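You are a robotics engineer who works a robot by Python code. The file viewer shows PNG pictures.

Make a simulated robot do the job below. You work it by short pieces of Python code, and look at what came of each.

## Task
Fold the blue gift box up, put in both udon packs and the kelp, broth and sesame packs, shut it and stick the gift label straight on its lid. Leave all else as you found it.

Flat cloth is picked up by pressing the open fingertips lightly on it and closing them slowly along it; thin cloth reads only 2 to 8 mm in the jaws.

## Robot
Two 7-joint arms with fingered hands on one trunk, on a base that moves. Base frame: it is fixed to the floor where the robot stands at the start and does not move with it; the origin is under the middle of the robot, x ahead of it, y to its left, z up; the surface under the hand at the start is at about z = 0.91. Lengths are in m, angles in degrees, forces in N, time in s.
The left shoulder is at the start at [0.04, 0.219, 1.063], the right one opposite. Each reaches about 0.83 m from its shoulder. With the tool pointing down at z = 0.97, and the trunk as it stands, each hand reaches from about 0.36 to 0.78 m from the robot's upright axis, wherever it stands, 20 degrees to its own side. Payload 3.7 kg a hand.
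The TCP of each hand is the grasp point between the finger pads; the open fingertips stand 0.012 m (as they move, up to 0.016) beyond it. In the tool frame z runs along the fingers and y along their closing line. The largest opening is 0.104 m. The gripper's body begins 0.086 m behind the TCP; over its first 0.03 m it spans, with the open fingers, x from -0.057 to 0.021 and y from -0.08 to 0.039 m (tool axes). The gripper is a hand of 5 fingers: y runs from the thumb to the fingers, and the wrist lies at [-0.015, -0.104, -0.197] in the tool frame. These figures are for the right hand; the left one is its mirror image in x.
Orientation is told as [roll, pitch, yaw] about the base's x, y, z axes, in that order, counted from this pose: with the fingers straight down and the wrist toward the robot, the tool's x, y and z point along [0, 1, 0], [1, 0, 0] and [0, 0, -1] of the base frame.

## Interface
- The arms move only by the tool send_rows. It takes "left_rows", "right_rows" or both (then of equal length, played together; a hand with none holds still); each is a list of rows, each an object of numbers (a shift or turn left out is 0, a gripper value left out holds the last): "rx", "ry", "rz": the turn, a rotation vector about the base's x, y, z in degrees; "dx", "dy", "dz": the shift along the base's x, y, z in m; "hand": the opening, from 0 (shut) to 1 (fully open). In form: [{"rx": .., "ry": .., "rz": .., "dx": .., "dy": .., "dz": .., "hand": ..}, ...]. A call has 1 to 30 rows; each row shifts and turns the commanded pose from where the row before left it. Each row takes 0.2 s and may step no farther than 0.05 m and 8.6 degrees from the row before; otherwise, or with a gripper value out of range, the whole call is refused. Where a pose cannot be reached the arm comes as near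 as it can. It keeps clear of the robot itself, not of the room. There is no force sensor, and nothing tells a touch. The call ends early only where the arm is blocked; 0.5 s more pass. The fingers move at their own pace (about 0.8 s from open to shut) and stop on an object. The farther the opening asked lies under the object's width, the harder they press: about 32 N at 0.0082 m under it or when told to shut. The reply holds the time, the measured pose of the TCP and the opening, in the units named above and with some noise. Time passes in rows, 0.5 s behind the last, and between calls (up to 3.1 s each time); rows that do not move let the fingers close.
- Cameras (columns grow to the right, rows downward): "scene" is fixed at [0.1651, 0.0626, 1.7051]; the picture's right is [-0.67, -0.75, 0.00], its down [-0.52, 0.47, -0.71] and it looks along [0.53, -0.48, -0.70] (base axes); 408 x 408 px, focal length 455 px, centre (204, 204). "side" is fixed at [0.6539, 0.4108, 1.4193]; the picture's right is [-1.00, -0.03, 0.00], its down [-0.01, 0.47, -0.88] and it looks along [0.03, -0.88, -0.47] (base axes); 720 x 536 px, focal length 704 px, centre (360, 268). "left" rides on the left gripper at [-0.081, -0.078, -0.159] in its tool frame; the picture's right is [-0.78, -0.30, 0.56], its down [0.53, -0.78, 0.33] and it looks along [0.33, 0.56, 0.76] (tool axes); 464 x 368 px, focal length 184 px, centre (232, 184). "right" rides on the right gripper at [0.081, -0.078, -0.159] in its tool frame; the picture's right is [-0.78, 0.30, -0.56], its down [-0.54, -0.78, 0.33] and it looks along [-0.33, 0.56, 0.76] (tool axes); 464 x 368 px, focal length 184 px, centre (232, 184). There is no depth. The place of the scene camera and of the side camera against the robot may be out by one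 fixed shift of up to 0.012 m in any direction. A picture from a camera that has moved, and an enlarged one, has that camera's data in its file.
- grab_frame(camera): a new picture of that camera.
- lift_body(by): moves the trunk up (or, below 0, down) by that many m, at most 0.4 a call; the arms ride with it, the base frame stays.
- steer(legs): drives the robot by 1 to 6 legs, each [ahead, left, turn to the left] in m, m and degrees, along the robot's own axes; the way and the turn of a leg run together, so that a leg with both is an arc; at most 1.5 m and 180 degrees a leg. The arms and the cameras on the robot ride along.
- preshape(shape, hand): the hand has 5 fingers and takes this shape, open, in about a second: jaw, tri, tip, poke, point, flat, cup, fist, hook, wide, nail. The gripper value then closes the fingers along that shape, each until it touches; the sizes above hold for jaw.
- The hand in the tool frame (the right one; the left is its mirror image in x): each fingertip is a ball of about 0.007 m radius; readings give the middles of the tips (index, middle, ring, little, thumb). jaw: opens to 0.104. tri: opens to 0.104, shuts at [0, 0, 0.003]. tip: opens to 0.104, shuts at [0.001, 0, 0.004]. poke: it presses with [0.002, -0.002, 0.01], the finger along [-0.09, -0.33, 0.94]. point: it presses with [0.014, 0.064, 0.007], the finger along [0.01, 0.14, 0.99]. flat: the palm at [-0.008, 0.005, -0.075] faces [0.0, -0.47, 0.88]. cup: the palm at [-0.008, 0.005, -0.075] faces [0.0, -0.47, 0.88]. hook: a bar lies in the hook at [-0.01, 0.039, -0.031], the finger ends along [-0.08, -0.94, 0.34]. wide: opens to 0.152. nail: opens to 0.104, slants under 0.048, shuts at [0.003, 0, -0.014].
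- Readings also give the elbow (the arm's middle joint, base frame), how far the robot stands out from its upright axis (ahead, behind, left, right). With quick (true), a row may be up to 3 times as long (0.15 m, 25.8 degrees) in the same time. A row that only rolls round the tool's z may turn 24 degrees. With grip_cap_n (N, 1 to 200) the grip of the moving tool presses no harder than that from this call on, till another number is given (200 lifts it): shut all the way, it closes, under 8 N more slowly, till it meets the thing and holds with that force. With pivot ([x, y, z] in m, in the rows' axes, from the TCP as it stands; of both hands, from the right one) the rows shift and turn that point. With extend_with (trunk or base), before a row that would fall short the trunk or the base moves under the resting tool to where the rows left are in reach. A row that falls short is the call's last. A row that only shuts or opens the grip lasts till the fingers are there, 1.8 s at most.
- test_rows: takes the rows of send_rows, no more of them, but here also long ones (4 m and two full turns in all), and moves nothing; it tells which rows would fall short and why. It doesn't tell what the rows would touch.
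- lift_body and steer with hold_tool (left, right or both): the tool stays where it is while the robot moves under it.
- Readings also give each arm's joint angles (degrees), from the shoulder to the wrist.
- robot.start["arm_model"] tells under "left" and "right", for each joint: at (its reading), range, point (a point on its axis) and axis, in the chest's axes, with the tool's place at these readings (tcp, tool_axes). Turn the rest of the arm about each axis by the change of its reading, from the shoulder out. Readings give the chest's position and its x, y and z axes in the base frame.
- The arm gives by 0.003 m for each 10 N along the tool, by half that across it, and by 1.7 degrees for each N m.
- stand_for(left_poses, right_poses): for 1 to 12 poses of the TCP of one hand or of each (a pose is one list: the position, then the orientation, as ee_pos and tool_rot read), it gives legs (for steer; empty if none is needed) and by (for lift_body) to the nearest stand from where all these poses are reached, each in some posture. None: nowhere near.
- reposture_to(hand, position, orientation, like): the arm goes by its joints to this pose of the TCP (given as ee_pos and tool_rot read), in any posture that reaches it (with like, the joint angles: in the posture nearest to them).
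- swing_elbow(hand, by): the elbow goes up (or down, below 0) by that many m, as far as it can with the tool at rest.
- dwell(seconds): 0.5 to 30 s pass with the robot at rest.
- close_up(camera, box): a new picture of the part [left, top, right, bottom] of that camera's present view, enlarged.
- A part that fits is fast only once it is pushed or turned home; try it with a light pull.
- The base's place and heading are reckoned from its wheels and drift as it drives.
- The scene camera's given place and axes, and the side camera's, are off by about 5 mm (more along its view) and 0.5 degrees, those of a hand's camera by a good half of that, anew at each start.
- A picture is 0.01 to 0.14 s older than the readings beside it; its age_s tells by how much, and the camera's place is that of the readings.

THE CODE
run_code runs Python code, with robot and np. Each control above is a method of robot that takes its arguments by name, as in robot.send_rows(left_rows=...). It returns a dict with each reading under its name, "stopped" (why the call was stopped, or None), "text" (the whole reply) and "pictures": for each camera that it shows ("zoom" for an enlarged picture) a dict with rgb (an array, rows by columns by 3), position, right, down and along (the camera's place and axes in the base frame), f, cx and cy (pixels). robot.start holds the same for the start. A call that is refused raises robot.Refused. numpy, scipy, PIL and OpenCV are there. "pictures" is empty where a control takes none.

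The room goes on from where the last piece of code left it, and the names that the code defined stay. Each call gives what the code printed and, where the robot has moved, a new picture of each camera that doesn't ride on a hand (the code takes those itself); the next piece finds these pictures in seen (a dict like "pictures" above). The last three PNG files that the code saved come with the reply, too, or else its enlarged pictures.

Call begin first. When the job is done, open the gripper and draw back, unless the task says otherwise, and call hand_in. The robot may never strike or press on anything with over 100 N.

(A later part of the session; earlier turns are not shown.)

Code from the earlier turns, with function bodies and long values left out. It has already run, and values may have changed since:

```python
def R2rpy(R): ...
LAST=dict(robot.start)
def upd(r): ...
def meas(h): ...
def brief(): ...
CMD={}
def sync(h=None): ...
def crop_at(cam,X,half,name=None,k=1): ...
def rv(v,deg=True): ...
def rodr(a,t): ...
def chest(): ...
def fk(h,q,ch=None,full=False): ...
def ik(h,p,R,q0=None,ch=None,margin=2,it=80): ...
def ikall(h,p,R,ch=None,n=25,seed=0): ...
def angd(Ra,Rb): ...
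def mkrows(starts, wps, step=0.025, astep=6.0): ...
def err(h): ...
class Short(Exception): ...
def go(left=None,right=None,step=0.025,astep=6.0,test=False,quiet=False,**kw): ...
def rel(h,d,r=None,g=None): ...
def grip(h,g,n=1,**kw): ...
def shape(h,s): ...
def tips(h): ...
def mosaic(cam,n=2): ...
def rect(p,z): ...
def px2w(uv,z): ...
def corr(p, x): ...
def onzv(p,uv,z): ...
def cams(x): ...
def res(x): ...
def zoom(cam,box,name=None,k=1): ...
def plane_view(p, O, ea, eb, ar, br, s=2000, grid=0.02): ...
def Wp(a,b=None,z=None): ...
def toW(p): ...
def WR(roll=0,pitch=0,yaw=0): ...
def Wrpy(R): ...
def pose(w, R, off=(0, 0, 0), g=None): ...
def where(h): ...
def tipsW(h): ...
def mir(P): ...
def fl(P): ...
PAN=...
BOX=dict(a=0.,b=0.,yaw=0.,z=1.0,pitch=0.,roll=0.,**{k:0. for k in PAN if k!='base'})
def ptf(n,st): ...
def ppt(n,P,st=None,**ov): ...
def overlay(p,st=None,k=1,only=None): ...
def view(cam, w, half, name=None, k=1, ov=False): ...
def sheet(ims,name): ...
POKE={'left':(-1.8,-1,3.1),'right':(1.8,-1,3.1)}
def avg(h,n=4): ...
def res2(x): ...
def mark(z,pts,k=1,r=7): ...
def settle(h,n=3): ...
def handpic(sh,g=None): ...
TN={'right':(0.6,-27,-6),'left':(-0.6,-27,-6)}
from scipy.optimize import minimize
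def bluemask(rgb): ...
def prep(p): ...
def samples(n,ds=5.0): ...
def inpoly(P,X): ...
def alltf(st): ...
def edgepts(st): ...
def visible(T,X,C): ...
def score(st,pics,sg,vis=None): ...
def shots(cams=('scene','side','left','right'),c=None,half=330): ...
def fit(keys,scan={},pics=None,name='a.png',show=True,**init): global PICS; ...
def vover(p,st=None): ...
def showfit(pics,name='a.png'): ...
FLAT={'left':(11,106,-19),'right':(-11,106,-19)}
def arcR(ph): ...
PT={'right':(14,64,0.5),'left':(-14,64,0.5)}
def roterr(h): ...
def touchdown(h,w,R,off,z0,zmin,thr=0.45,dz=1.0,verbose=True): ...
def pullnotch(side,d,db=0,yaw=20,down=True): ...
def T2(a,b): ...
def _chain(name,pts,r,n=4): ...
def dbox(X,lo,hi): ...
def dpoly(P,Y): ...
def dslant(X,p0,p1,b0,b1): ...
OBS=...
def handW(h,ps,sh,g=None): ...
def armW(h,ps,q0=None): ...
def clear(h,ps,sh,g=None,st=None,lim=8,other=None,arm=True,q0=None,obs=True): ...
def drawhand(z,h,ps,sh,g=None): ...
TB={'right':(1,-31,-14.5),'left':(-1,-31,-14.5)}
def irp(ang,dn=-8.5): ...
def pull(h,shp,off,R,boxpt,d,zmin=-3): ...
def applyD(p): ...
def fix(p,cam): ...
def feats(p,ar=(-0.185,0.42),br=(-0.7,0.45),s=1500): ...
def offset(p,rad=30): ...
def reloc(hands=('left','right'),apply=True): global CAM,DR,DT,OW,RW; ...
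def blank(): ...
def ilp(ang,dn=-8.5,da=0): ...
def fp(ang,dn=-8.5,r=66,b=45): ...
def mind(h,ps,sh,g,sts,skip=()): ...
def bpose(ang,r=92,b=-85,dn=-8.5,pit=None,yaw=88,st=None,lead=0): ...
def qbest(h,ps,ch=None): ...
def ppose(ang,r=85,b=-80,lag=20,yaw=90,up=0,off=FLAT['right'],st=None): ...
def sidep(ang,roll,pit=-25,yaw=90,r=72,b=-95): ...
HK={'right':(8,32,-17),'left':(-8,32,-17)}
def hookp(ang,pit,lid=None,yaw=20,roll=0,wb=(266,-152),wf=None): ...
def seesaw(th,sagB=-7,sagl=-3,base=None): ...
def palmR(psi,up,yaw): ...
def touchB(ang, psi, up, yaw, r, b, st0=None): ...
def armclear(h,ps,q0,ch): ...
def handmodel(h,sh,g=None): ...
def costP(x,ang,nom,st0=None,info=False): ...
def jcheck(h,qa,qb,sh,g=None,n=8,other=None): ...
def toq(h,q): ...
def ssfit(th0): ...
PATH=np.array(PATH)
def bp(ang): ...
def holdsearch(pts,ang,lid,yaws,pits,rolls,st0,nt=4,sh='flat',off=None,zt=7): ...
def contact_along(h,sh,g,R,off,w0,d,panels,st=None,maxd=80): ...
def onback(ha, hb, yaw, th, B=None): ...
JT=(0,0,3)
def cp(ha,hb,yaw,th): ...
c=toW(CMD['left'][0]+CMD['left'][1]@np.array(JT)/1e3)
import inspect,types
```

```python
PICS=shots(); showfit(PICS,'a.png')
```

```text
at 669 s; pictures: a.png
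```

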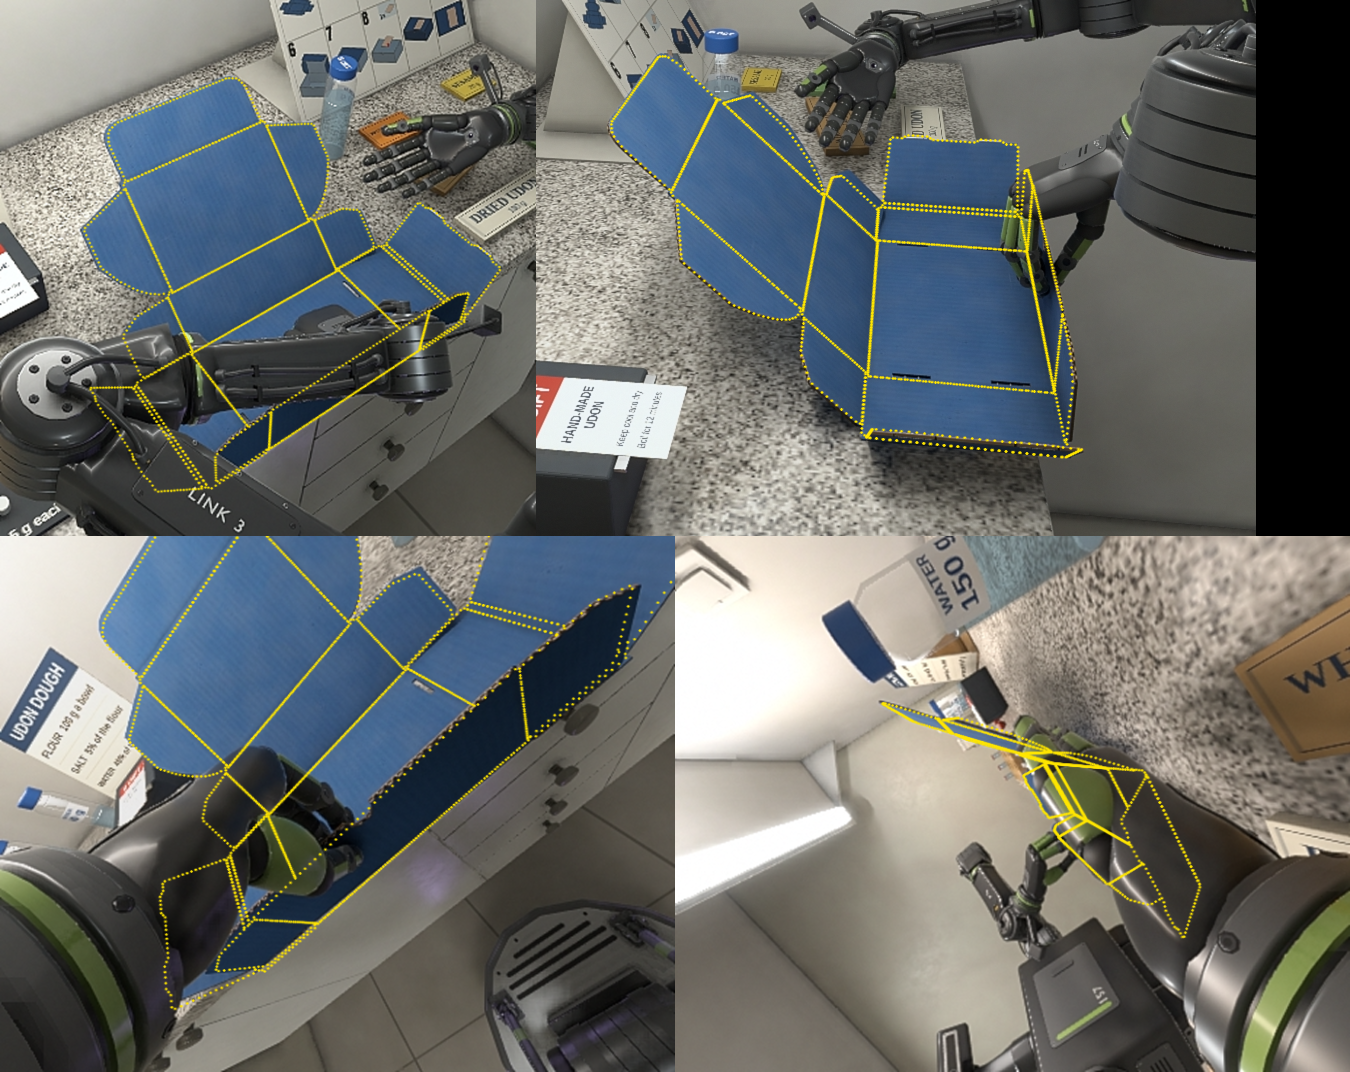

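```python
st0=dict(BOX); print(PATH)
PATH=np.array([(30,10,9,76,110,-85),(40,20,6,78,110,-83),(50,30,4,80,116,-80),(60,40,4,84,116,-72),(75,52,7,90,110,-55),(90,60,12,90,106,-45),(100,63,18,90,104,-38),(120,67,26,90,95,-25),(136,69,30,90,92,-20),(145,70,32,90,92,-20)],float)
q=None
for ang in (36,40,45,50,60,75,90,100,110,120,130,138):
    x=np.array([np.interp(ang,PATH[:,0],PATH[:,i]) for i in range(1,6)])
    ps,inf=costP(x,ang,x,st0,info=True)
    q,e=ik('right',ps[0],ps[1],q)
    c=clear('right',ps,'flat',st=dict(B=ang),other=(CMD['left'],'jaw',0),q0=q,lim=0)
    print(ang,inf,np.round(q),round(e*1000,1),c.get('OTHER'),'| left',{k:v for k,v in clear('left',CMD['left'],'jaw',0,st=dict(B=ang),lim=3).items() if k!='F'})
print(np.round(tipsW('right')),np.round(toW(bp(36)[0]+bp(36)[1]@np.array(FLAT['right'])/1000)),angd(bp(36)[1],CMD['right'][1]))
```

```text
[[ 20.    2.   11.   76.  110.  -88. ]
 [ 30.   10.    9.   76.  110.  -85.5]
 [ 40.   20.    6.   78.  110.  -83. ]
 [ 50.   30.    4.   80.  116.  -80.5]
 [ 60.   40.    4.   86.  116.  -78. ]
 [ 75.   52.    7.   92.  110.  -59.5]
 [ 90.   60.   12.   92.  110.  -57. ]
 [100.   63.   18.   92.  110.  -50. ]]
36 {'c': 142, 'con': ('B', 'little', 68, -120), 'ear': -9, 'wing': 4, 'IR': 35, 'counter': 22, 'packs': 5, 'bottle': 30, 'card': 104} [  61.   43.  -75.   62.   -4.   65. -124.] 0.1 None | left {}
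40 {'c': 97, 'con': ('B', 'little', 68, -115), 'ear': -9, 'wing': 5, 'IR': 34, 'counter': 23, 'packs': 6, 'bottle': 30, 'card': 109} [  61.   43.  -74.   62.   -5.   67. -127.] 0.0 None | left {}
45 {'c': 71, 'con': ('B', 'little', 72, -115), 'ear': -6, 'wing': 3, 'IR': 34, 'counter': 28, 'packs': 11, 'bottle': 30, 'card': 116} [  61.   43.  -73.   62.   -5.   69. -131.] 0.0 None | left {}
50 {'c': 95, 'con': ('B', 'little', 76, -120), 'ear': -2, 'wing': 0, 'IR': 35, 'counter': 32, 'packs': 15, 'bottle': 30, 'card': 124} [  62.   43.  -72.   63.   -6.   70. -134.] 0.0 None | left {}
60 {'c': 92, 'con': ('B', 'little', 79, -116), 'ear': 1, 'wing': -1, 'IR': 38, 'counter': 45, 'packs': 28, 'bottle': 26, 'card': 141} [  63.   43.  -71.   64.   -9.   75. -141.] 0.0 None | left {}
75 {'c': 5, 'con': ('lid', 'little', 79, -105), 'ear': 2, 'wing': -1, 'IR': 46, 'counter': 65, 'packs': 53, 'bottle': 43, 'card': 171} [  66.   44.  -72.   68.  -15.   78. -147.] 0.0 None | left {}
90 {'c': 0, 'con': ('lid', 'little_tip', 79, -88), 'ear': 8, 'wing': -1, 'IR': 58, 'counter': 73, 'packs': 82, 'bottle': 83, 'card': 208} [  67.   48.  -72.   79.  -20.   72. -149.] 0.0 None | left {}
100 {'c': 0, 'con': ('lid', 'little_tip', 84, -84), 'ear': 17, 'wing': 0, 'IR': 77, 'counter': 79, 'packs': 113, 'bottle': 103, 'card': 234} [  71.   50.  -74.   86.  -25.   68. -145.] 0.0 None | left {}
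110 {'c': 0, 'con': ('lid', 'little_tip', 87, -79), 'ear': 23, 'wing': 6, 'IR': 87, 'counter': 79, 'packs': 130, 'bottle': 123, 'card': 255} [  73.   52.  -76.   92.  -29.   65. -142.] 0.0 None | left {}
120 {'c': 0, 'con': ('lid', 'little_tip', 89, -74), 'ear': 29, 'wing': 11, 'IR': 94, 'counter': 75, 'packs': 143, 'bottle': 144, 'card': 276} [  76.   53.  -78.   98.  -33.   62. -138.] 0.0 None | left {}
130 {'c': 0, 'con': ('lid', 'little_tip', 93, -72), 'ear': 34, 'wing': 15, 'IR': 96, 'counter': 71, 'packs': 149, 'bottle': 162, 'card': 294} [  77.   55.  -79.  103.  -36.   60. -136.] 0.0 None | left {'lid': ('palm', -13), 'T': ('wrist', -7)}
138 {'c': 0, 'con': ('lid', 'little_tip', 97, -71), 'ear': 37, 'wing': 18, 'IR': 96, 'counter': 65, 'packs': 151, 'bottle': 175, 'card': 307} [  77.   56.  -80.  106.  -39.   58. -134.] 0.0 None | left {'lid': ('thumb', -9), 'T': ('wrist', -21)}
[[  20. -253.   79.]
 [   3. -240.   67.]
 [ -20. -246.   62.]
 [ -47. -266.   62.]
 [  35. -301.  103.]] [  50. -105.   35.] 6.449920265295106
at 669 s; pictures: none, as the robot has not moved
```

```python
def clr(h,ps,sh,g=None,st=None):
    N,X,r=handW(h,ps,sh,g); T=alltf(dict(BOX,**(st or {}))); o={}
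    for n in PAN:
        d=dpoly(PAN[n][3],(X-T[n][1])@T[n][0])-1-r; i=d.argmin(); o[n]=(float(d[i]),str(N[i]))
    for n,f in OBS.items():
        d=f(X)-r; i=d.argmin(); o[n]=(float(d[i]),str(N[i]))
    return o
def pr(o,lim=15): return {k:(round(v[0]),v[1]) for k,v in o.items() if v[0]<(40 if k=='bottle' else lim)}
def cst(x,b,nom):
    o=clr('right',pose([x[0],b,x[1]],palmR(*x[2:]),FLAT['right']),'flat')
    need=dict(B=2,lid=2,BR=2,WR=2,IR=6,R=6,counter=6,packs=12,bottle=30,card=30)
    return sum(max(0,n-o[k][0])**2*(0.5 if k in('BR','WR') else 1) for k,n in need.items())+(((x-nom)/np.array([8,8,4,4,4]))**2).sum()
x=np.array([45,35,22,8,78.]); INS=[]
for b in(-110,-130,-150,-170,-190,-210,-230,-245):
    r=minimize(cst,x,args=(b,x),method='Powell',options=dict(maxiter=4,xtol=0.3,ftol=0.02)); x=r.x
    ps=pose([x[0],b,x[1]],palmR(*x[2:]),FLAT['right']); INS.append(ps); print(b,np.round(x),round(r.fun),pr(clr('right',ps,'flat')))
print(pr(clr('right',CMD['right'],'flat')))
```

```text
-110 [57. 36. 21.  9. 77.] 2 {'B': (14, 'little'), 'BR': (2, 'little'), 'WR': (14, 'little'), 'bottle': (30, 'cam'), 'packs': (13, 'wrist')}
-130 [57. 36. 21.  9. 77.] 0 {'BR': (7, 'little'), 'packs': (13, 'wrist')}
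-150 [57. 36. 21.  9. 77.] 0 {'BR': (11, 'little'), 'packs': (13, 'wrist')}
-170 [57. 36. 21.  9. 77.] 0 {'bottle': (31, 'thumb'), 'packs': (13, 'wrist')}
-190 [50. 36. 21.  9. 75.] 1 {'BR': (13, 'little_tip'), 'bottle': (30, 'thumb'), 'packs': (13, 'wrist')}
-210 [40. 36. 21.  9. 73.] 2 {'bottle': (30, 'thumb_tip'), 'packs': (13, 'wrist')}
-230 [36. 36. 21.  9. 73.] 0 {'bottle': (30, 'thumb_tip'), 'packs': (13, 'wrist')}
-245 [36. 36. 21.  9. 73.] 0 {'bottle': (32, 'thumb_tip'), 'packs': (13, 'wrist')}
{}
at 669 s; pictures: none, as the robot has not moved
```

```python
def chk(h,wps,sh,g=None,st=None,lim=8,other=None):
    rows,poses=mkrows({h:CMD[h]},{h:list(wps)},0.012,4); w={}; q=None; bad=0
    for ps in poses[h]:
        for k,v in clr(h,ps,sh,g,st).items():
            if k not in w or v[0]<w[k][0]: w[k]=v
        q,e=ik(h,ps[0],ps[1],q); bad=max(bad,e)
    print('path',pr(w,lim),'ik',round(bad*1000,1),np.round(q))
path=INS[::-1]; chk('right',path,'flat')
go(right=[path[0]],step=0.012,astep=4); where('right')
go(right=path[1:],step=0.012); where('right'); where('left')
PICS=shots(); showfit(PICS,'a.png')
```

```text
path {'BR': (2, 'little'), 'bottle': (29, 'thumb_tip')} ik 0.2 [  63.   43.  -75.   61.   -7.   66. -126.]
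right [ 0.5841 -0.6758  1.0368] [148.6, 46.3, 47.4] err [-1.2 -0.1 -1.5] [-0.   0.   0.1] w 0.0002
right W [   0.3 -290.9  126. ] [148.6  46.3  53.3] err [-1.2 -0.2 -1.5] [-0.   0.   0.1] q [61.4, 54.5, -73.2, 55.8, -4.7, 79.3, -126.7] w 0.0002
right [ 0.6231 -0.5463  1.0372] [149.1, 46.5, 51.0] err [ 0.2 -0.4 -1.3] [-0.1 -0.1  0.1] w 0.0002
right W [  25.6 -158.   126.4] [149.1  46.5  56.9] err [ 0.2 -0.4 -1.3] [-0.1 -0.1  0.1] q [63.6, 44.2, -74.9, 63.5, -7.2, 64.4, -124.8] w 0.0002
left W [-205.    18.4   61.7] [  0.1   0.1 -14.1] err [-0.   0.4 -0.3] [ 0.1  0.1 -0.1] q [102.6, 27.8, -98.6, 140.2, 58.4, -86.5, 102.2] w 0.0003
at 674 s; pictures: scene, side, a.png
```

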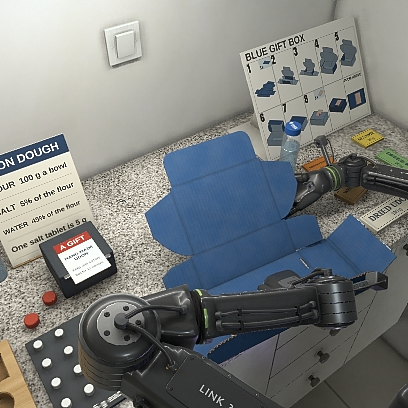

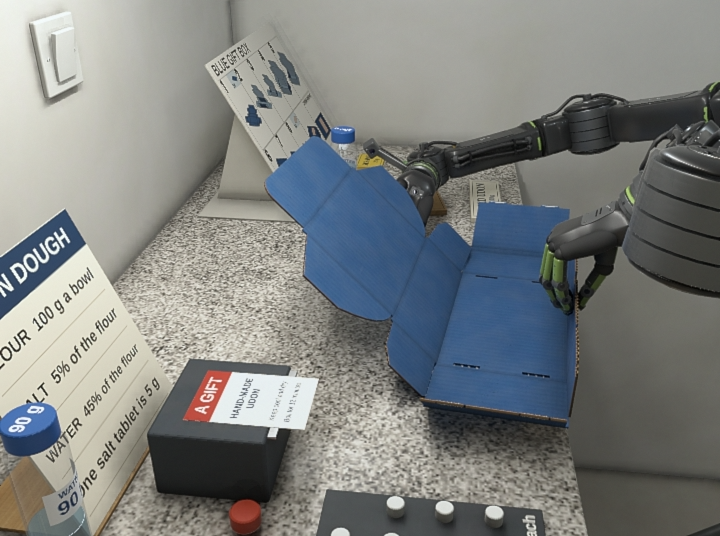

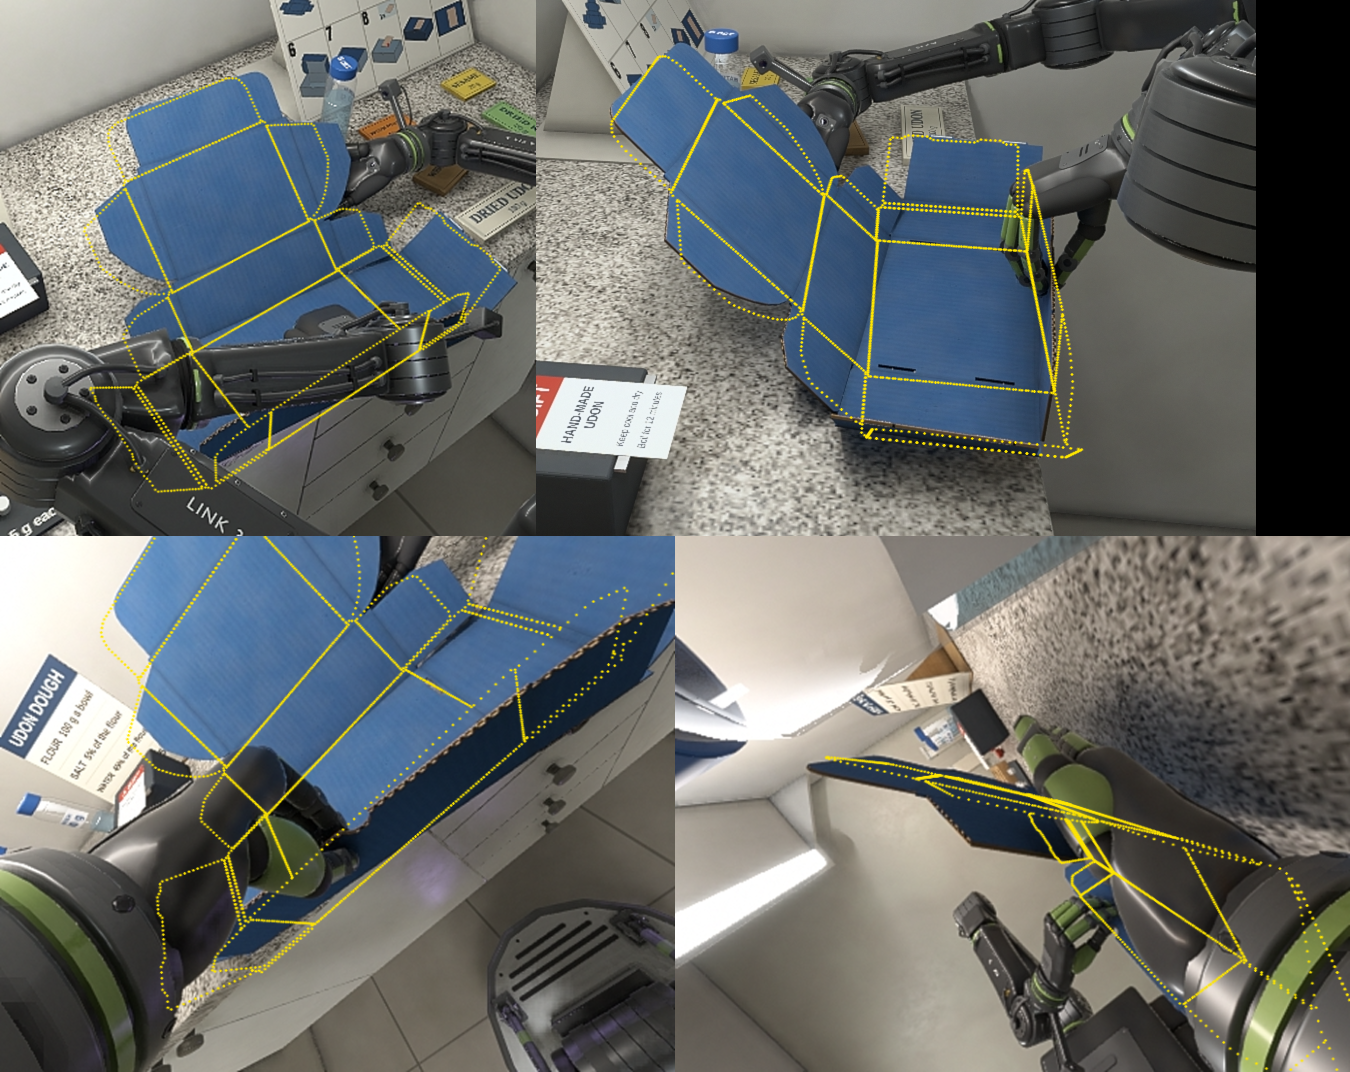

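```python
fit(['a','b','yaw','B','F'],pics=PICS,yaw=-7,b=-22,show=False)
fit(['a','b','yaw','B','F','roll','pitch','z','lid'],pics=PICS)
print(pr(clr('right',CMD['right'],'flat')),LAST['left_fingertips'])
```

```text
BOX {'a': -134.9, 'b': -20.2, 'yaw': -7.5, 'F': 92.4, 'B': 42.7, 'SL': 23, 'IL': 20.4, 'SR': 24.1, 'IR': 30.7}
BOX {'a': -135.0, 'b': -20.0, 'yaw': -7.5, 'z': 1.8, 'pitch': -0.4, 'roll': -0.0, 'F': 92.2, 'B': 42.3, 'lid': -0.5, 'SL': 23, 'IL': 20.4, 'SR': 24.1, 'IR': 30.7}
{'BR': (14, 'palm'), 'WR': (14, 'palm'), 'bottle': (30, 'cam'), 'packs': (13, 'wrist')} [[-0.0023, 0.0051, 0.0031], [0.0111, 0.0034, 0.0027], [0.027, 0.0024, -0.0015], [0.043, 0.0021, -0.012], [0.0015, -0.0077, 0.0033]]
at 674 s; pictures: a.png
```

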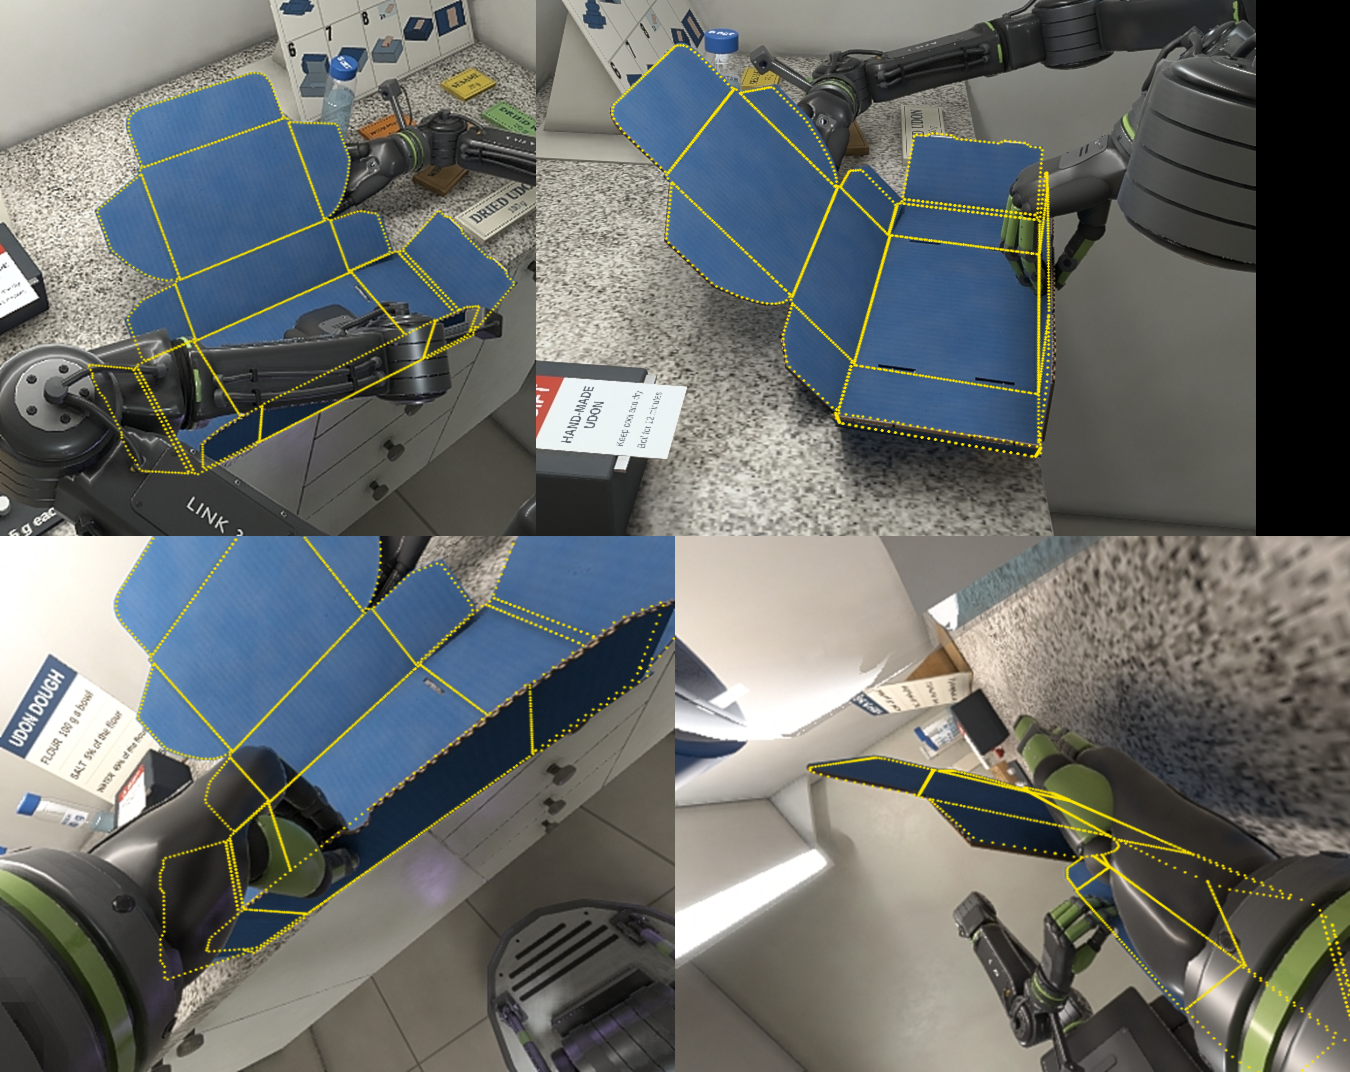

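```python
def cost2(x,ang,nom,st0,info=False):
    ps,dn=touchB(ang,*x,st0=st0); N,X,r=handW('right',ps,'flat'); st=dict(BOX,**st0); st['B']=ang; T=alltf(st); D={}
    for n in('B','lid','BR','WR','IR','R','T'):
        Y=(X-T[n][1])@T[n][0]; d=dpoly(PAN[n][3],Y)-1-r; i=d.argmin(); D[n]=(d[i],N[i],Y[i])
    O={n:(OBS[n](X)-r).min() for n in('counter','packs','bottle','card')}
    cn='B' if D['B'][0]<D['lid'][0] else 'lid'; rc=D[cn][2][0]-76; bc=D[cn][2][1]
    c=0.3*max(0,3-D['BR'][0])**2+0.3*max(0,3-D['WR'][0])**2+max(0,8-D['IR'][0])**2+max(0,6-D['R'][0])**2+2*max(0,5-O['counter'])**2+max(0,10-O['packs'])**2+max(0,32-O['bottle'])**2+0.05*max(0,70-rc)**2+0.05*max(0,rc-125)**2+0.01*max(0,10-bc)**2
    c+=(((x-nom)/np.array([8,6,6,15,25]))**2).sum()
    if info: return ps,dict(c=round(c),con=(cn,str(D[cn][1]),round(rc),round(bc)),ear=round(D['BR'][0]),wing=round(D['WR'][0]),IR=round(D['IR'][0]),**{k:round(v) for k,v in O.items()})
    return c
BOX.update(z=1,pitch=0,roll=0,lid=0); st0=dict(BOX); P2=[]; x=np.array([40,8,88,110,-50.]); q=None
for ang in (44,55,70,85,100,118,136):
    nom=x.copy(); nom[0]=min(72,max(nom[0],ang-10))
    r=minimize(cost2,nom,args=(ang,nom,st0),method='Powell',options=dict(maxiter=3,xtol=0.05,ftol=0.03)); x=r.x
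    ps,inf=cost2(x,ang,nom,st0,True); q,e=ik('right',ps[0],ps[1],q); P2.append([ang,*x]); print(ang,np.round(x),inf,np.round(q),round(e*1000))
```

```text
44 [ 44.   4.  83. 124. -90.] {'c': 167, 'con': ('lid', 'ring', 104, -106), 'ear': -1, 'wing': -6, 'IR': 54, 'counter': 39, 'packs': 22, 'bottle': 63, 'card': 152} [  62.   47.  -70.   62.  -10.   79. -144.] 0
55 [ 36.   2.  82. 124. -90.] {'c': 144, 'con': ('lid', 'ring', 105, -105), 'ear': 3, 'wing': -3, 'IR': 48, 'counter': 48, 'packs': 31, 'bottle': 68, 'card': 157} [  62.   50.  -69.   68.   -6.   75. -137.] 0
70 [ 50.   1.  82. 124. -90.] {'c': 143, 'con': ('lid', 'ring', 105, -105), 'ear': 3, 'wing': -3, 'IR': 33, 'counter': 53, 'packs': 36, 'bottle': 101, 'card': 207} [  58.   55.  -66.   78.   -7.   72. -149.] 0
85 [ 59.   1.  82. 125. -90.] {'c': 141, 'con': ('lid', 'ring', 107, -105), 'ear': 7, 'wing': -2, 'IR': 31, 'counter': 63, 'packs': 46, 'bottle': 140, 'card': 251} [  56.   60.  -64.   88.   -9.   69. -157.] 0
100 [ 65.  -4.  84. 122. -86.] {'c': 112, 'con': ('lid', 'ring_tip', 105, -94), 'ear': 8, 'wing': 0, 'IR': 15, 'counter': 41, 'packs': 24, 'bottle': 160, 'card': 263} [  50.   61.  -62.   91.   -6.   70. -167.] 0
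118 [ 68.  -5.  87. 117. -26.] {'c': 55, 'con': ('lid', 'little_tip', 89, -59), 'ear': 11, 'wing': 2, 'IR': 8, 'counter': 36, 'packs': 19, 'bottle': 146, 'card': 256} [  51.   54.  -64.   94.  -10.   65. -169.] 0
136 [ 66.  12.  74. 116.  -2.] {'c': 38, 'con': ('lid', 'little_tip', 116, -40), 'ear': 56, 'wing': 7, 'IR': 41, 'counter': 80, 'packs': 106, 'bottle': 236, 'card': 361} [  62.   65.  -73.  121.  -24.   31. -147.] 0
at 674 s; pictures: none, as the robot has not moved
```

```python
import time
def cem(f,x0,s0,n=60,it=8,el=10,seed=0):
    rs=np.random.RandomState(seed); m=np.array(x0,float); C=np.diag(np.array(s0,float)**2); best=(f(m),m)
    for _ in range(it):
        X=rs.multivariate_normal(m,C,n); v=np.array([f(x) for x in X]); o=np.argsort(v)[:el]
        if v[o[0]]<best[0]: best=(v[o[0]],X[o[0]])
        d=X[o]-m; C=0.4*C+0.6*d.T@d/el; m=X[o].mean(0)
    return best
t0=time.time(); P2=[]; x=np.array([45,5,90,110,-45.]); q=None
for ang in (44,56,70,85,100,118,136):
    nom=x.copy(); nom[0]=min(70,max(nom[0],ang-15)); nom[1]=np.interp(ang,[44,136],[4,28]); nom[2]=88
    c,x=cem(lambda x:cost2(x,ang,nom,st0),nom,[10,6,8,15,25],n=50,it=7)
    ps,inf=cost2(x,ang,nom,st0,True); q,e=ik('right',ps[0],ps[1],q); P2.append([ang,*x]); print(ang,np.round(x),inf,np.round(q),round(e*1000))
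print(time.time()-t0)
```

```text
44 [  38.    3.   98.  127. -102.] {'c': 144, 'con': ('lid', 'middle_tip', 127, -102), 'ear': 12, 'wing': -2, 'IR': 91, 'counter': 41, 'packs': 24, 'bottle': 37, 'card': 86} [  74.   27.  -87.   20.   -0.  113. -141.] 2
56 [ 57.   1.  96. 136. -69.] {'c': 92, 'con': ('lid', 'middle_tip', 136, -69), 'ear': 16, 'wing': -3, 'IR': 83, 'counter': 48, 'packs': 31, 'bottle': 31, 'card': 126} [  74.   35.  -85.   43.   -2.  100. -159.] 0
70 [ 68.   1.  99. 115. -21.] {'c': 23, 'con': ('lid', 'middle_tip', 115, -21), 'ear': 16, 'wing': 6, 'IR': 71, 'counter': 44, 'packs': 27, 'bottle': 35, 'card': 146} [  72.   37.  -84.   57.   -6.   91. -170.] 0
85 [ 79.  12. 100. 112.  10.] {'c': 7, 'con': ('lid', 'middle_tip', 112, 10), 'ear': 30, 'wing': 9, 'IR': 82, 'counter': 70, 'packs': 88, 'bottle': 54, 'card': 178} [  73.   39.  -77.   71.  -22.   82. -168.] 0
100 [ 70.  18.  90. 114.  52.] {'c': 3, 'con': ('lid', 'little_tip', 90, 4), 'ear': 56, 'wing': 4, 'IR': 79, 'counter': 84, 'packs': 141, 'bottle': 118, 'card': 246} [  78.   44.  -81.   90.  -25.   58. -148.] 0
118 [ 70.  22.  87. 113.  59.] {'c': 0, 'con': ('lid', 'little_tip', 101, 9), 'ear': 75, 'wing': 22, 'IR': 94, 'counter': 87, 'packs': 164, 'bottle': 166, 'card': 294} [  82.   47.  -85.  102.  -30.   48. -138.] 0
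136 [ 70.  27.  88. 114.  61.] {'c': 0, 'con': ('lid', 'little_tip', 113, 9), 'ear': 89, 'wing': 48, 'IR': 107, 'counter': 78, 'packs': 179, 'bottle': 203, 'card': 330} [  87.   48.  -90.  110.  -35.   44. -131.] 0
21.84032940864563
at 674 s; pictures: none, as the robot has not moved
```

```python
PATH=np.array([(40,22,7,78,112,-85),(50,32,4,80,116,-75),(60,42,4,84,116,-68),(70,55,6,90,115,-38),(85,68,12,92,112,8),(100,70,18,90,110,32),(118,70,22,88,102,40),(136,70,27,88,96,40),(150,70,30,88,96,40)],float)
q=None
for ang in (42,46,50,55,60,65,70,77,85,100,118,136):
    x=np.array([np.interp(ang,PATH[:,0],PATH[:,i]) for i in range(1,6)]); ps,inf=cost2(x,ang,x,st0,True); q,e=ik('right',ps[0],ps[1],q)
    print(ang,inf,np.round(q),round(e*1000),clear('right',ps,'flat',st=dict(B=ang),other=(CMD['left'],'jaw',0),q0=q,lim=-50).get('OTHER'))
path=[bp(a) for a in(44,50,55,60,65,70,75)]
chk('right',path,'flat',st=dict(B=120))
```

```text
42 {'c': 168, 'con': ('B', 'little_tip', 73, -116), 'ear': -2, 'wing': 2, 'IR': 50, 'counter': 32, 'packs': 15, 'bottle': 55, 'card': 127} [  62.   48.  -73.   66.   -6.   69. -128.] 0 None
46 {'c': 170, 'con': ('B', 'little', 76, -118), 'ear': -1, 'wing': 1, 'IR': 49, 'counter': 33, 'packs': 16, 'bottle': 52, 'card': 133} [  62.   48.  -72.   66.   -6.   70. -132.] 0 None
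50 {'c': 161, 'con': ('B', 'little', 77, -115), 'ear': 0, 'wing': 0, 'IR': 48, 'counter': 34, 'packs': 17, 'bottle': 52, 'card': 140} [  61.   47.  -71.   67.   -6.   71. -135.] 0 None
55 {'c': 157, 'con': ('B', 'little', 78, -113), 'ear': 1, 'wing': -1, 'IR': 49, 'counter': 41, 'packs': 24, 'bottle': 49, 'card': 148} [  62.   47.  -70.   67.   -8.   73. -138.] 0 None
60 {'c': 151, 'con': ('B', 'little', 79, -111), 'ear': 1, 'wing': -1, 'IR': 49, 'counter': 47, 'packs': 30, 'bottle': 48, 'card': 158} [  63.   47.  -70.   68.   -9.   75. -141.] 0 None
65 {'c': 109, 'con': ('lid', 'little_tip', 78, -93), 'ear': 4, 'wing': 0, 'IR': 54, 'counter': 57, 'packs': 40, 'bottle': 44, 'card': 168} [  64.   46.  -70.   69.  -12.   76. -145.] 0 None
70 {'c': 85, 'con': ('lid', 'little_tip', 79, -80), 'ear': 9, 'wing': 0, 'IR': 60, 'counter': 65, 'packs': 49, 'bottle': 51, 'card': 177} [  65.   44.  -70.   69.  -15.   78. -149.] 0 None
77 {'c': 76, 'con': ('lid', 'little_tip', 79, -60), 'ear': 17, 'wing': -6, 'IR': 64, 'counter': 69, 'packs': 67, 'bottle': 67, 'card': 190} [  67.   44.  -70.   75.  -19.   74. -151.] 0 None
85 {'c': 53, 'con': ('lid', 'little_tip', 80, -38), 'ear': 25, 'wing': -7, 'IR': 62, 'counter': 73, 'packs': 89, 'bottle': 75, 'card': 206} [  69.   44.  -71.   80.  -24.   71. -153.] 0 None
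100 {'c': 7, 'con': ('lid', 'little_tip', 86, -16), 'ear': 45, 'wing': 3, 'IR': 73, 'counter': 80, 'packs': 129, 'bottle': 114, 'card': 245} [  73.   46.  -74.   90.  -29.   61. -145.] 0 None
118 {'c': 4, 'con': ('lid', 'little_tip', 89, -9), 'ear': 56, 'wing': 21, 'IR': 79, 'counter': 76, 'packs': 144, 'bottle': 153, 'card': 282} [  75.   48.  -77.  100.  -34.   53. -138.] 0 None
136 {'c': 5, 'con': ('lid', 'little_tip', 95, -11), 'ear': 65, 'wing': 40, 'IR': 87, 'counter': 65, 'packs': 156, 'bottle': 184, 'card': 312} [  78.   50.  -81.  107.  -39.   49. -131.] 0 None
path {'bottle': (36, 'cam')} ik 0.1 [  66.   44.  -70.   73.  -18.   75. -150.]
at 674 s; pictures: none, as the robot has not moved
```

```python
go(right=path,step=0.008,astep=3); where('right'); where('left')
PICS=shots(); fit(['a','b','yaw','B','F','pitch','z','lid'],scan={'B':(50,90)},pics=PICS,B=72)
```

```text
right [ 0.5245 -0.4972  1.0763] [108.8, 26.0, 45.8] err [ 0.2 -0.1 -1. ] [-0.1  0.1 -0.1] w 0.0002
right W [ -77.5 -119.4  165.5] [108.8  26.   51.7] err [ 0.2 -0.1 -1. ] [-0.1  0.1 -0.1] q [65.0, 44.3, -68.5, 73.7, -19.4, 75.1, -149.7] w 0.0002
left W [-204.9   18.7   61.5] [  0.1   0.1 -14.1] err [ 0.   0.7 -0.5] [ 0.1  0.1 -0.1] q [102.1, 27.7, -99.2, 140.2, 57.5, -86.4, 102.5] w 0.0003
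BOX {'a': -135.6, 'b': -23.5, 'yaw': -6.2, 'z': 10.7, 'pitch': -5.5, 'F': 84.9, 'B': 62.4, 'lid': 2.7, 'SL': 23, 'IL': 20.4, 'SR': 24.1, 'IR': 30.7}
at 679 s; pictures: scene, side, a.png
```

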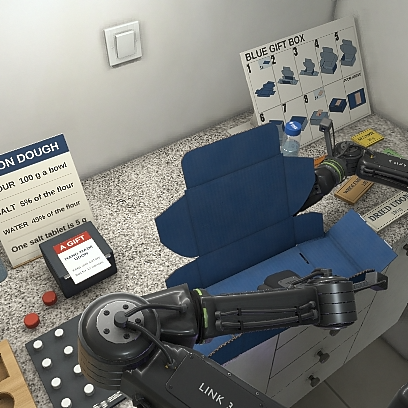

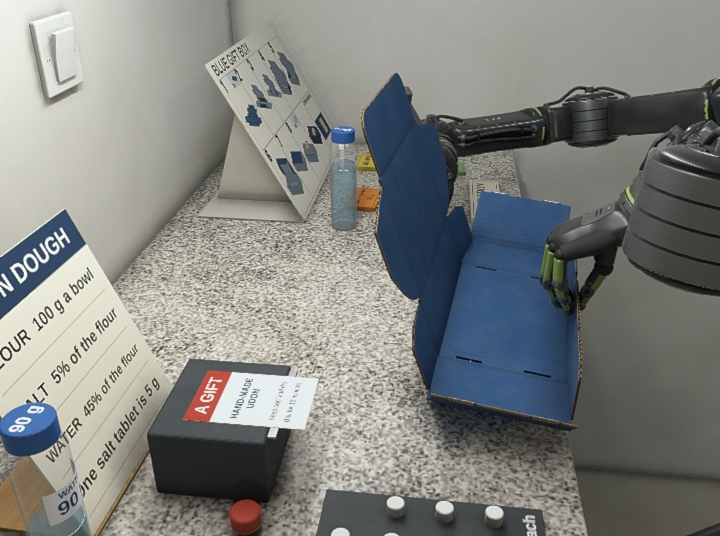

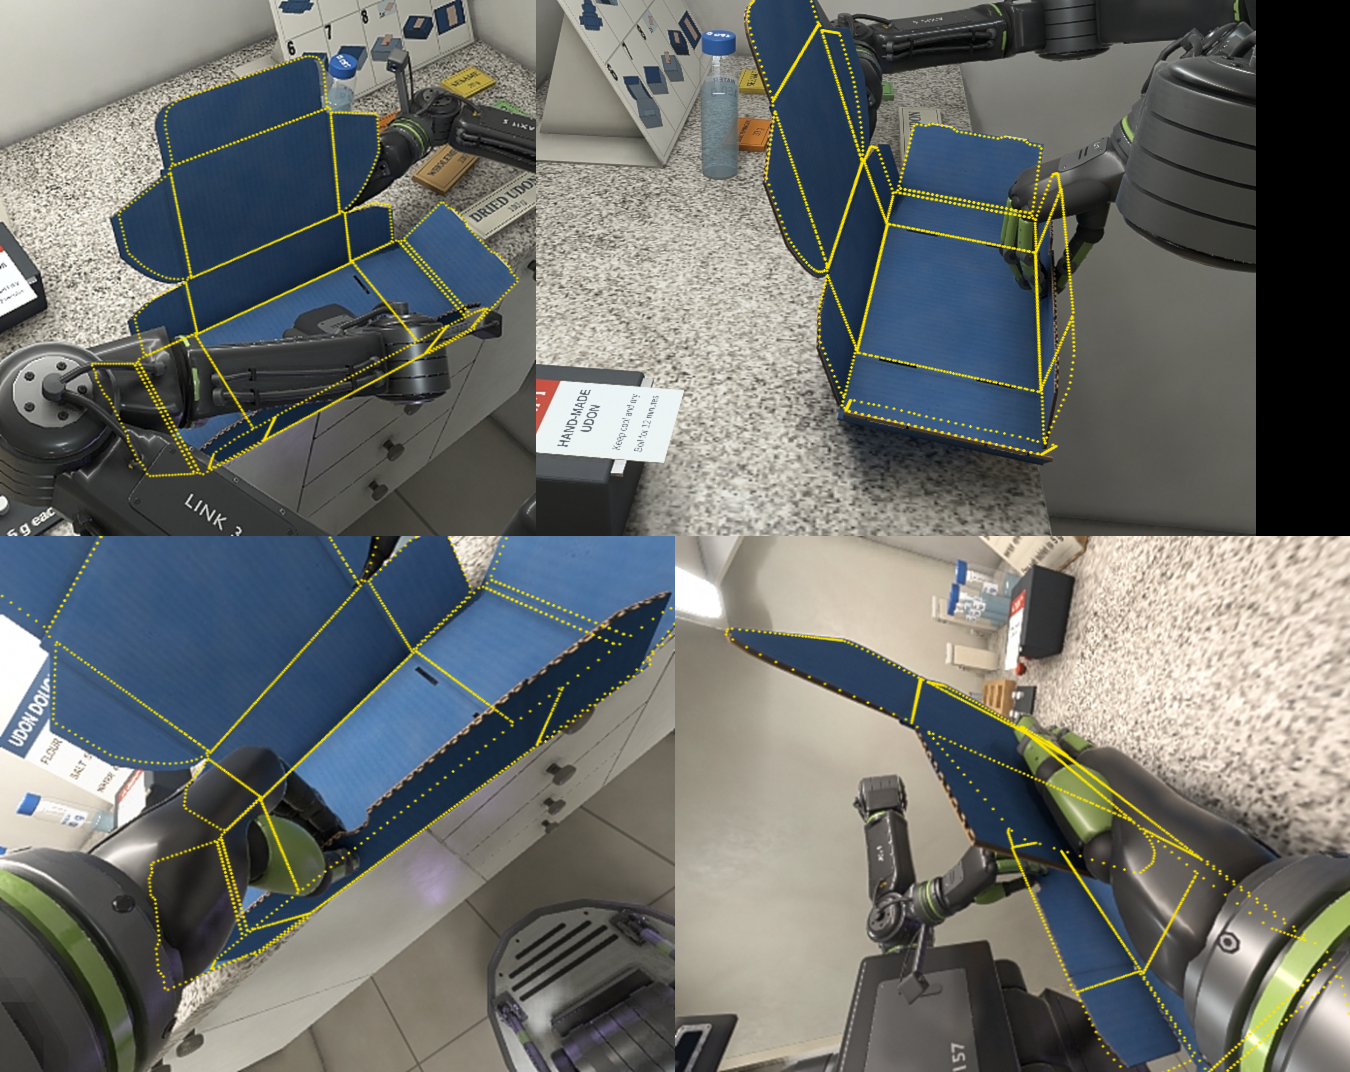

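```python
PATH=np.array([(70,55,6,90,115,-38),(75,59,8,91,114,-23),(85,68,12,94,128,8),(100,72,16,92,132,30),(118,72,22,90,120,36),(136,72,27,88,100,36),(150,72,30,88,96,36)],float)
BOX.update(z=1,pitch=0,roll=0,lid=0,F=92.5)
path=[bp(a) for a in(80,85,92,100,105)]
chk('right',path,'flat',st=dict(B=150))
go(right=path,step=0.008,astep=3); where('right'); where('left')
PICS=shots()
def pinched(th,st=None):
    # base turned about the front crease by th (back edge up), front wall as it was
    st=dict(st or st0); f=ppt('base',[-76,0,0],st); st['pitch']=-th; st['F']=st['F']+th; d=f-ppt('base',[-76,0,0],st); st['a']+=d[0]; st['b']+=d[1]; st['z']+=d[2]; return st
best=max(((score(dict(pinched(th),B=B,lid=l),PICS,6.0),th,B,l) for th in range(0,26,4) for B in range(70,112,5) for l in(0,6))); print(best)
BOX.update(pinched(best[1]),B=best[2],lid=best[3]); fit(['a','b','yaw','B','F','pitch','roll','z','lid'],pics=PICS)
```

```text
path {} ik 0.2 [  72.   46.  -72.   93.  -31.   62. -145.]
right [ 0.4737 -0.4259  1.0988] [90.8, 24.6, 41.4] err [ 1.3 -1.   0.4] [-0.2 -0.7 -0.3] w 0.0002
right W [-135.5  -53.8  188. ] [90.8 24.6 47.3] err [ 1.4 -0.9  0.4] [-0.2 -0.7 -0.3] q [72.7, 46.6, -72.1, 93.9, -31.0, 61.1, -144.7] w 0.0002
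left W [-206.1   19.2   59.8] [  0.1   0.3 -13.9] err [-1.1  1.2 -2.2] [0.2 0.2 0.1] q [101.9, 27.7, -99.3, 140.2, 57.4, -86.5, 102.6] w 0.0003
(np.float64(946.3837292938986), 20, 80, 0)
BOX {'a': -149.8, 'b': -21.4, 'yaw': -5.8, 'z': 26.3, 'pitch': -20.5, 'roll': 0.4, 'F': 112.8, 'B': 79.4, 'lid': -2.7, 'SL': 23, 'IL': 20.4, 'SR': 24.1, 'IR': 30.7}
at 682 s; pictures: scene, side, a.png
```

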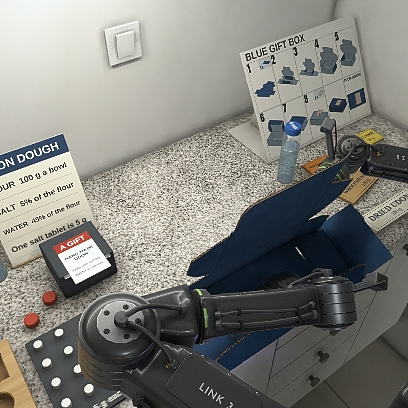

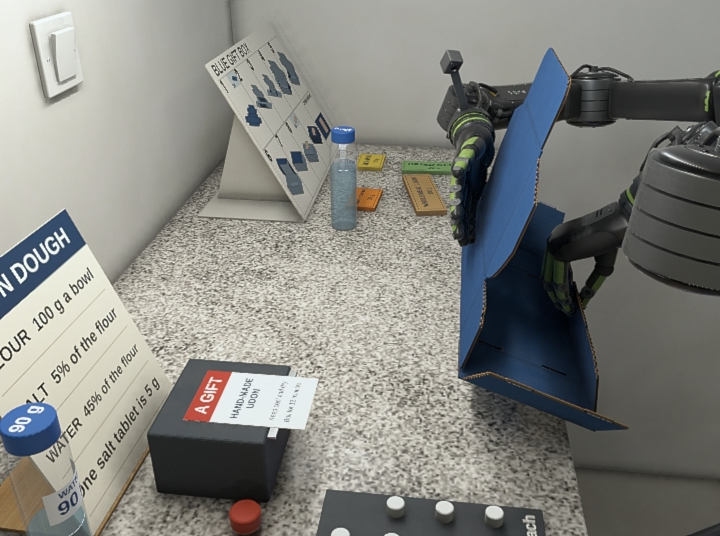

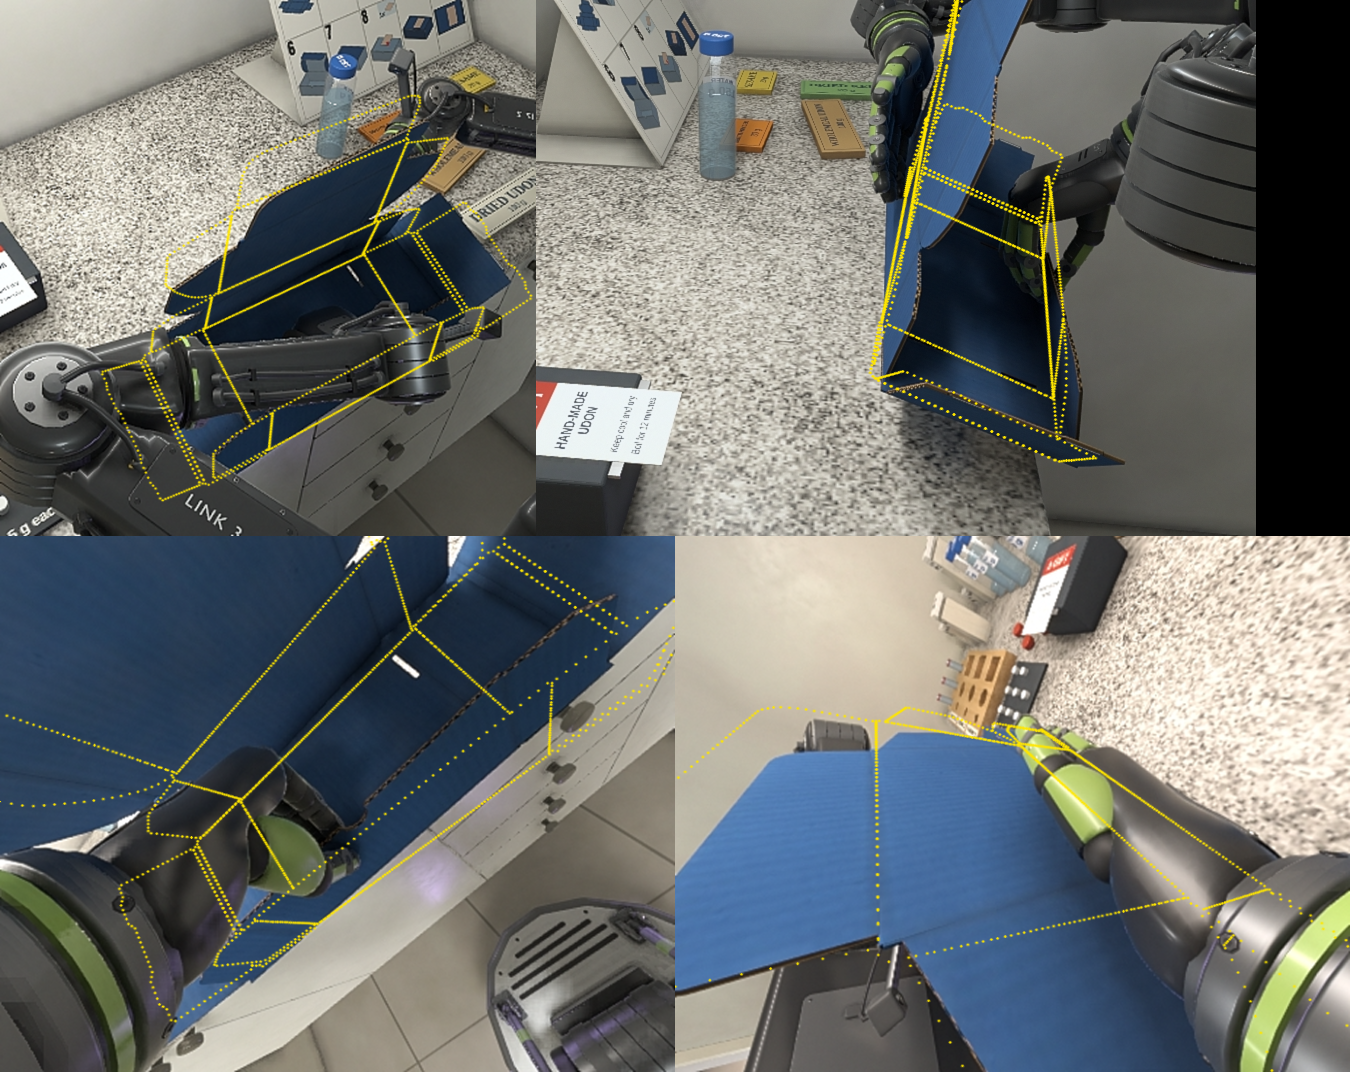

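```python
BOX.update(st0)
go(right=[bp(a) for a in(110,116,122)],step=0.008,astep=3); where('right'); where('left')
PICS=shots()
def tipped(th,Fabs=92.5,da=0,st=None):
    st=dict(st or st0); f=ppt('base',[-50,0,0],st); st['pitch']=-th; st['F']=Fabs+th; d=f-ppt('base',[-50,0,0],st); st['a']+=d[0]+da; st['b']+=d[1]; st['z']+=d[2]; return st
def gfit():
    rs=np.random.RandomState(0)
    mk=lambda x:dict(tipped(x[0],x[1],x[2]),B=x[3]-x[0],lid=x[4],yaw=x[5])
    c,x=cem(lambda x:-score(mk(x),PICS[:3],6.0),[12,93,0,125,0,-7],[7,5,5,8,8,2],n=50,it=6); print(np.round(x,1),c); BOX.update(mk(x))
    fit(['a','b','yaw','B','F','pitch','roll','z','lid'],pics=PICS)
gfit()
```

```text
right [ 0.4483 -0.4075  1.0865] [86.3, 28.4, 37.4] err [ 2.2 -1.3 -0.6] [-0.3 -0.8 -0.3] w 0.0002
right W [-162.6  -38.1  175.7] [86.3 28.4 43.3] err [ 2.3 -1.1 -0.6] [-0.3 -0.8 -0.3] q [76.5, 49.5, -77.1, 103.2, -35.9, 53.8, -137.6] w 0.0002
left W [-206.4   19.2   59.5] [  0.1   0.3 -14. ] err [-1.4  1.2 -2.5] [0.2 0.2 0. ] q [102.1, 27.7, -99.1, 140.2, 57.9, -86.5, 102.3] w 0.0003
[ 24.5  95.5  -7.2 133.2  -4.8  -4.3] -977.608991236616
BOX {'a': -144.9, 'b': -18.7, 'yaw': -5.4, 'z': 21.0, 'pitch': -25.9, 'roll': 1.1, 'F': 119.9, 'B': 106.7, 'lid': -3.8, 'SL': 23, 'IL': 20.4, 'SR': 24.1, 'IR': 30.7}
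at 684 s; pictures: scene, side, a.png
```

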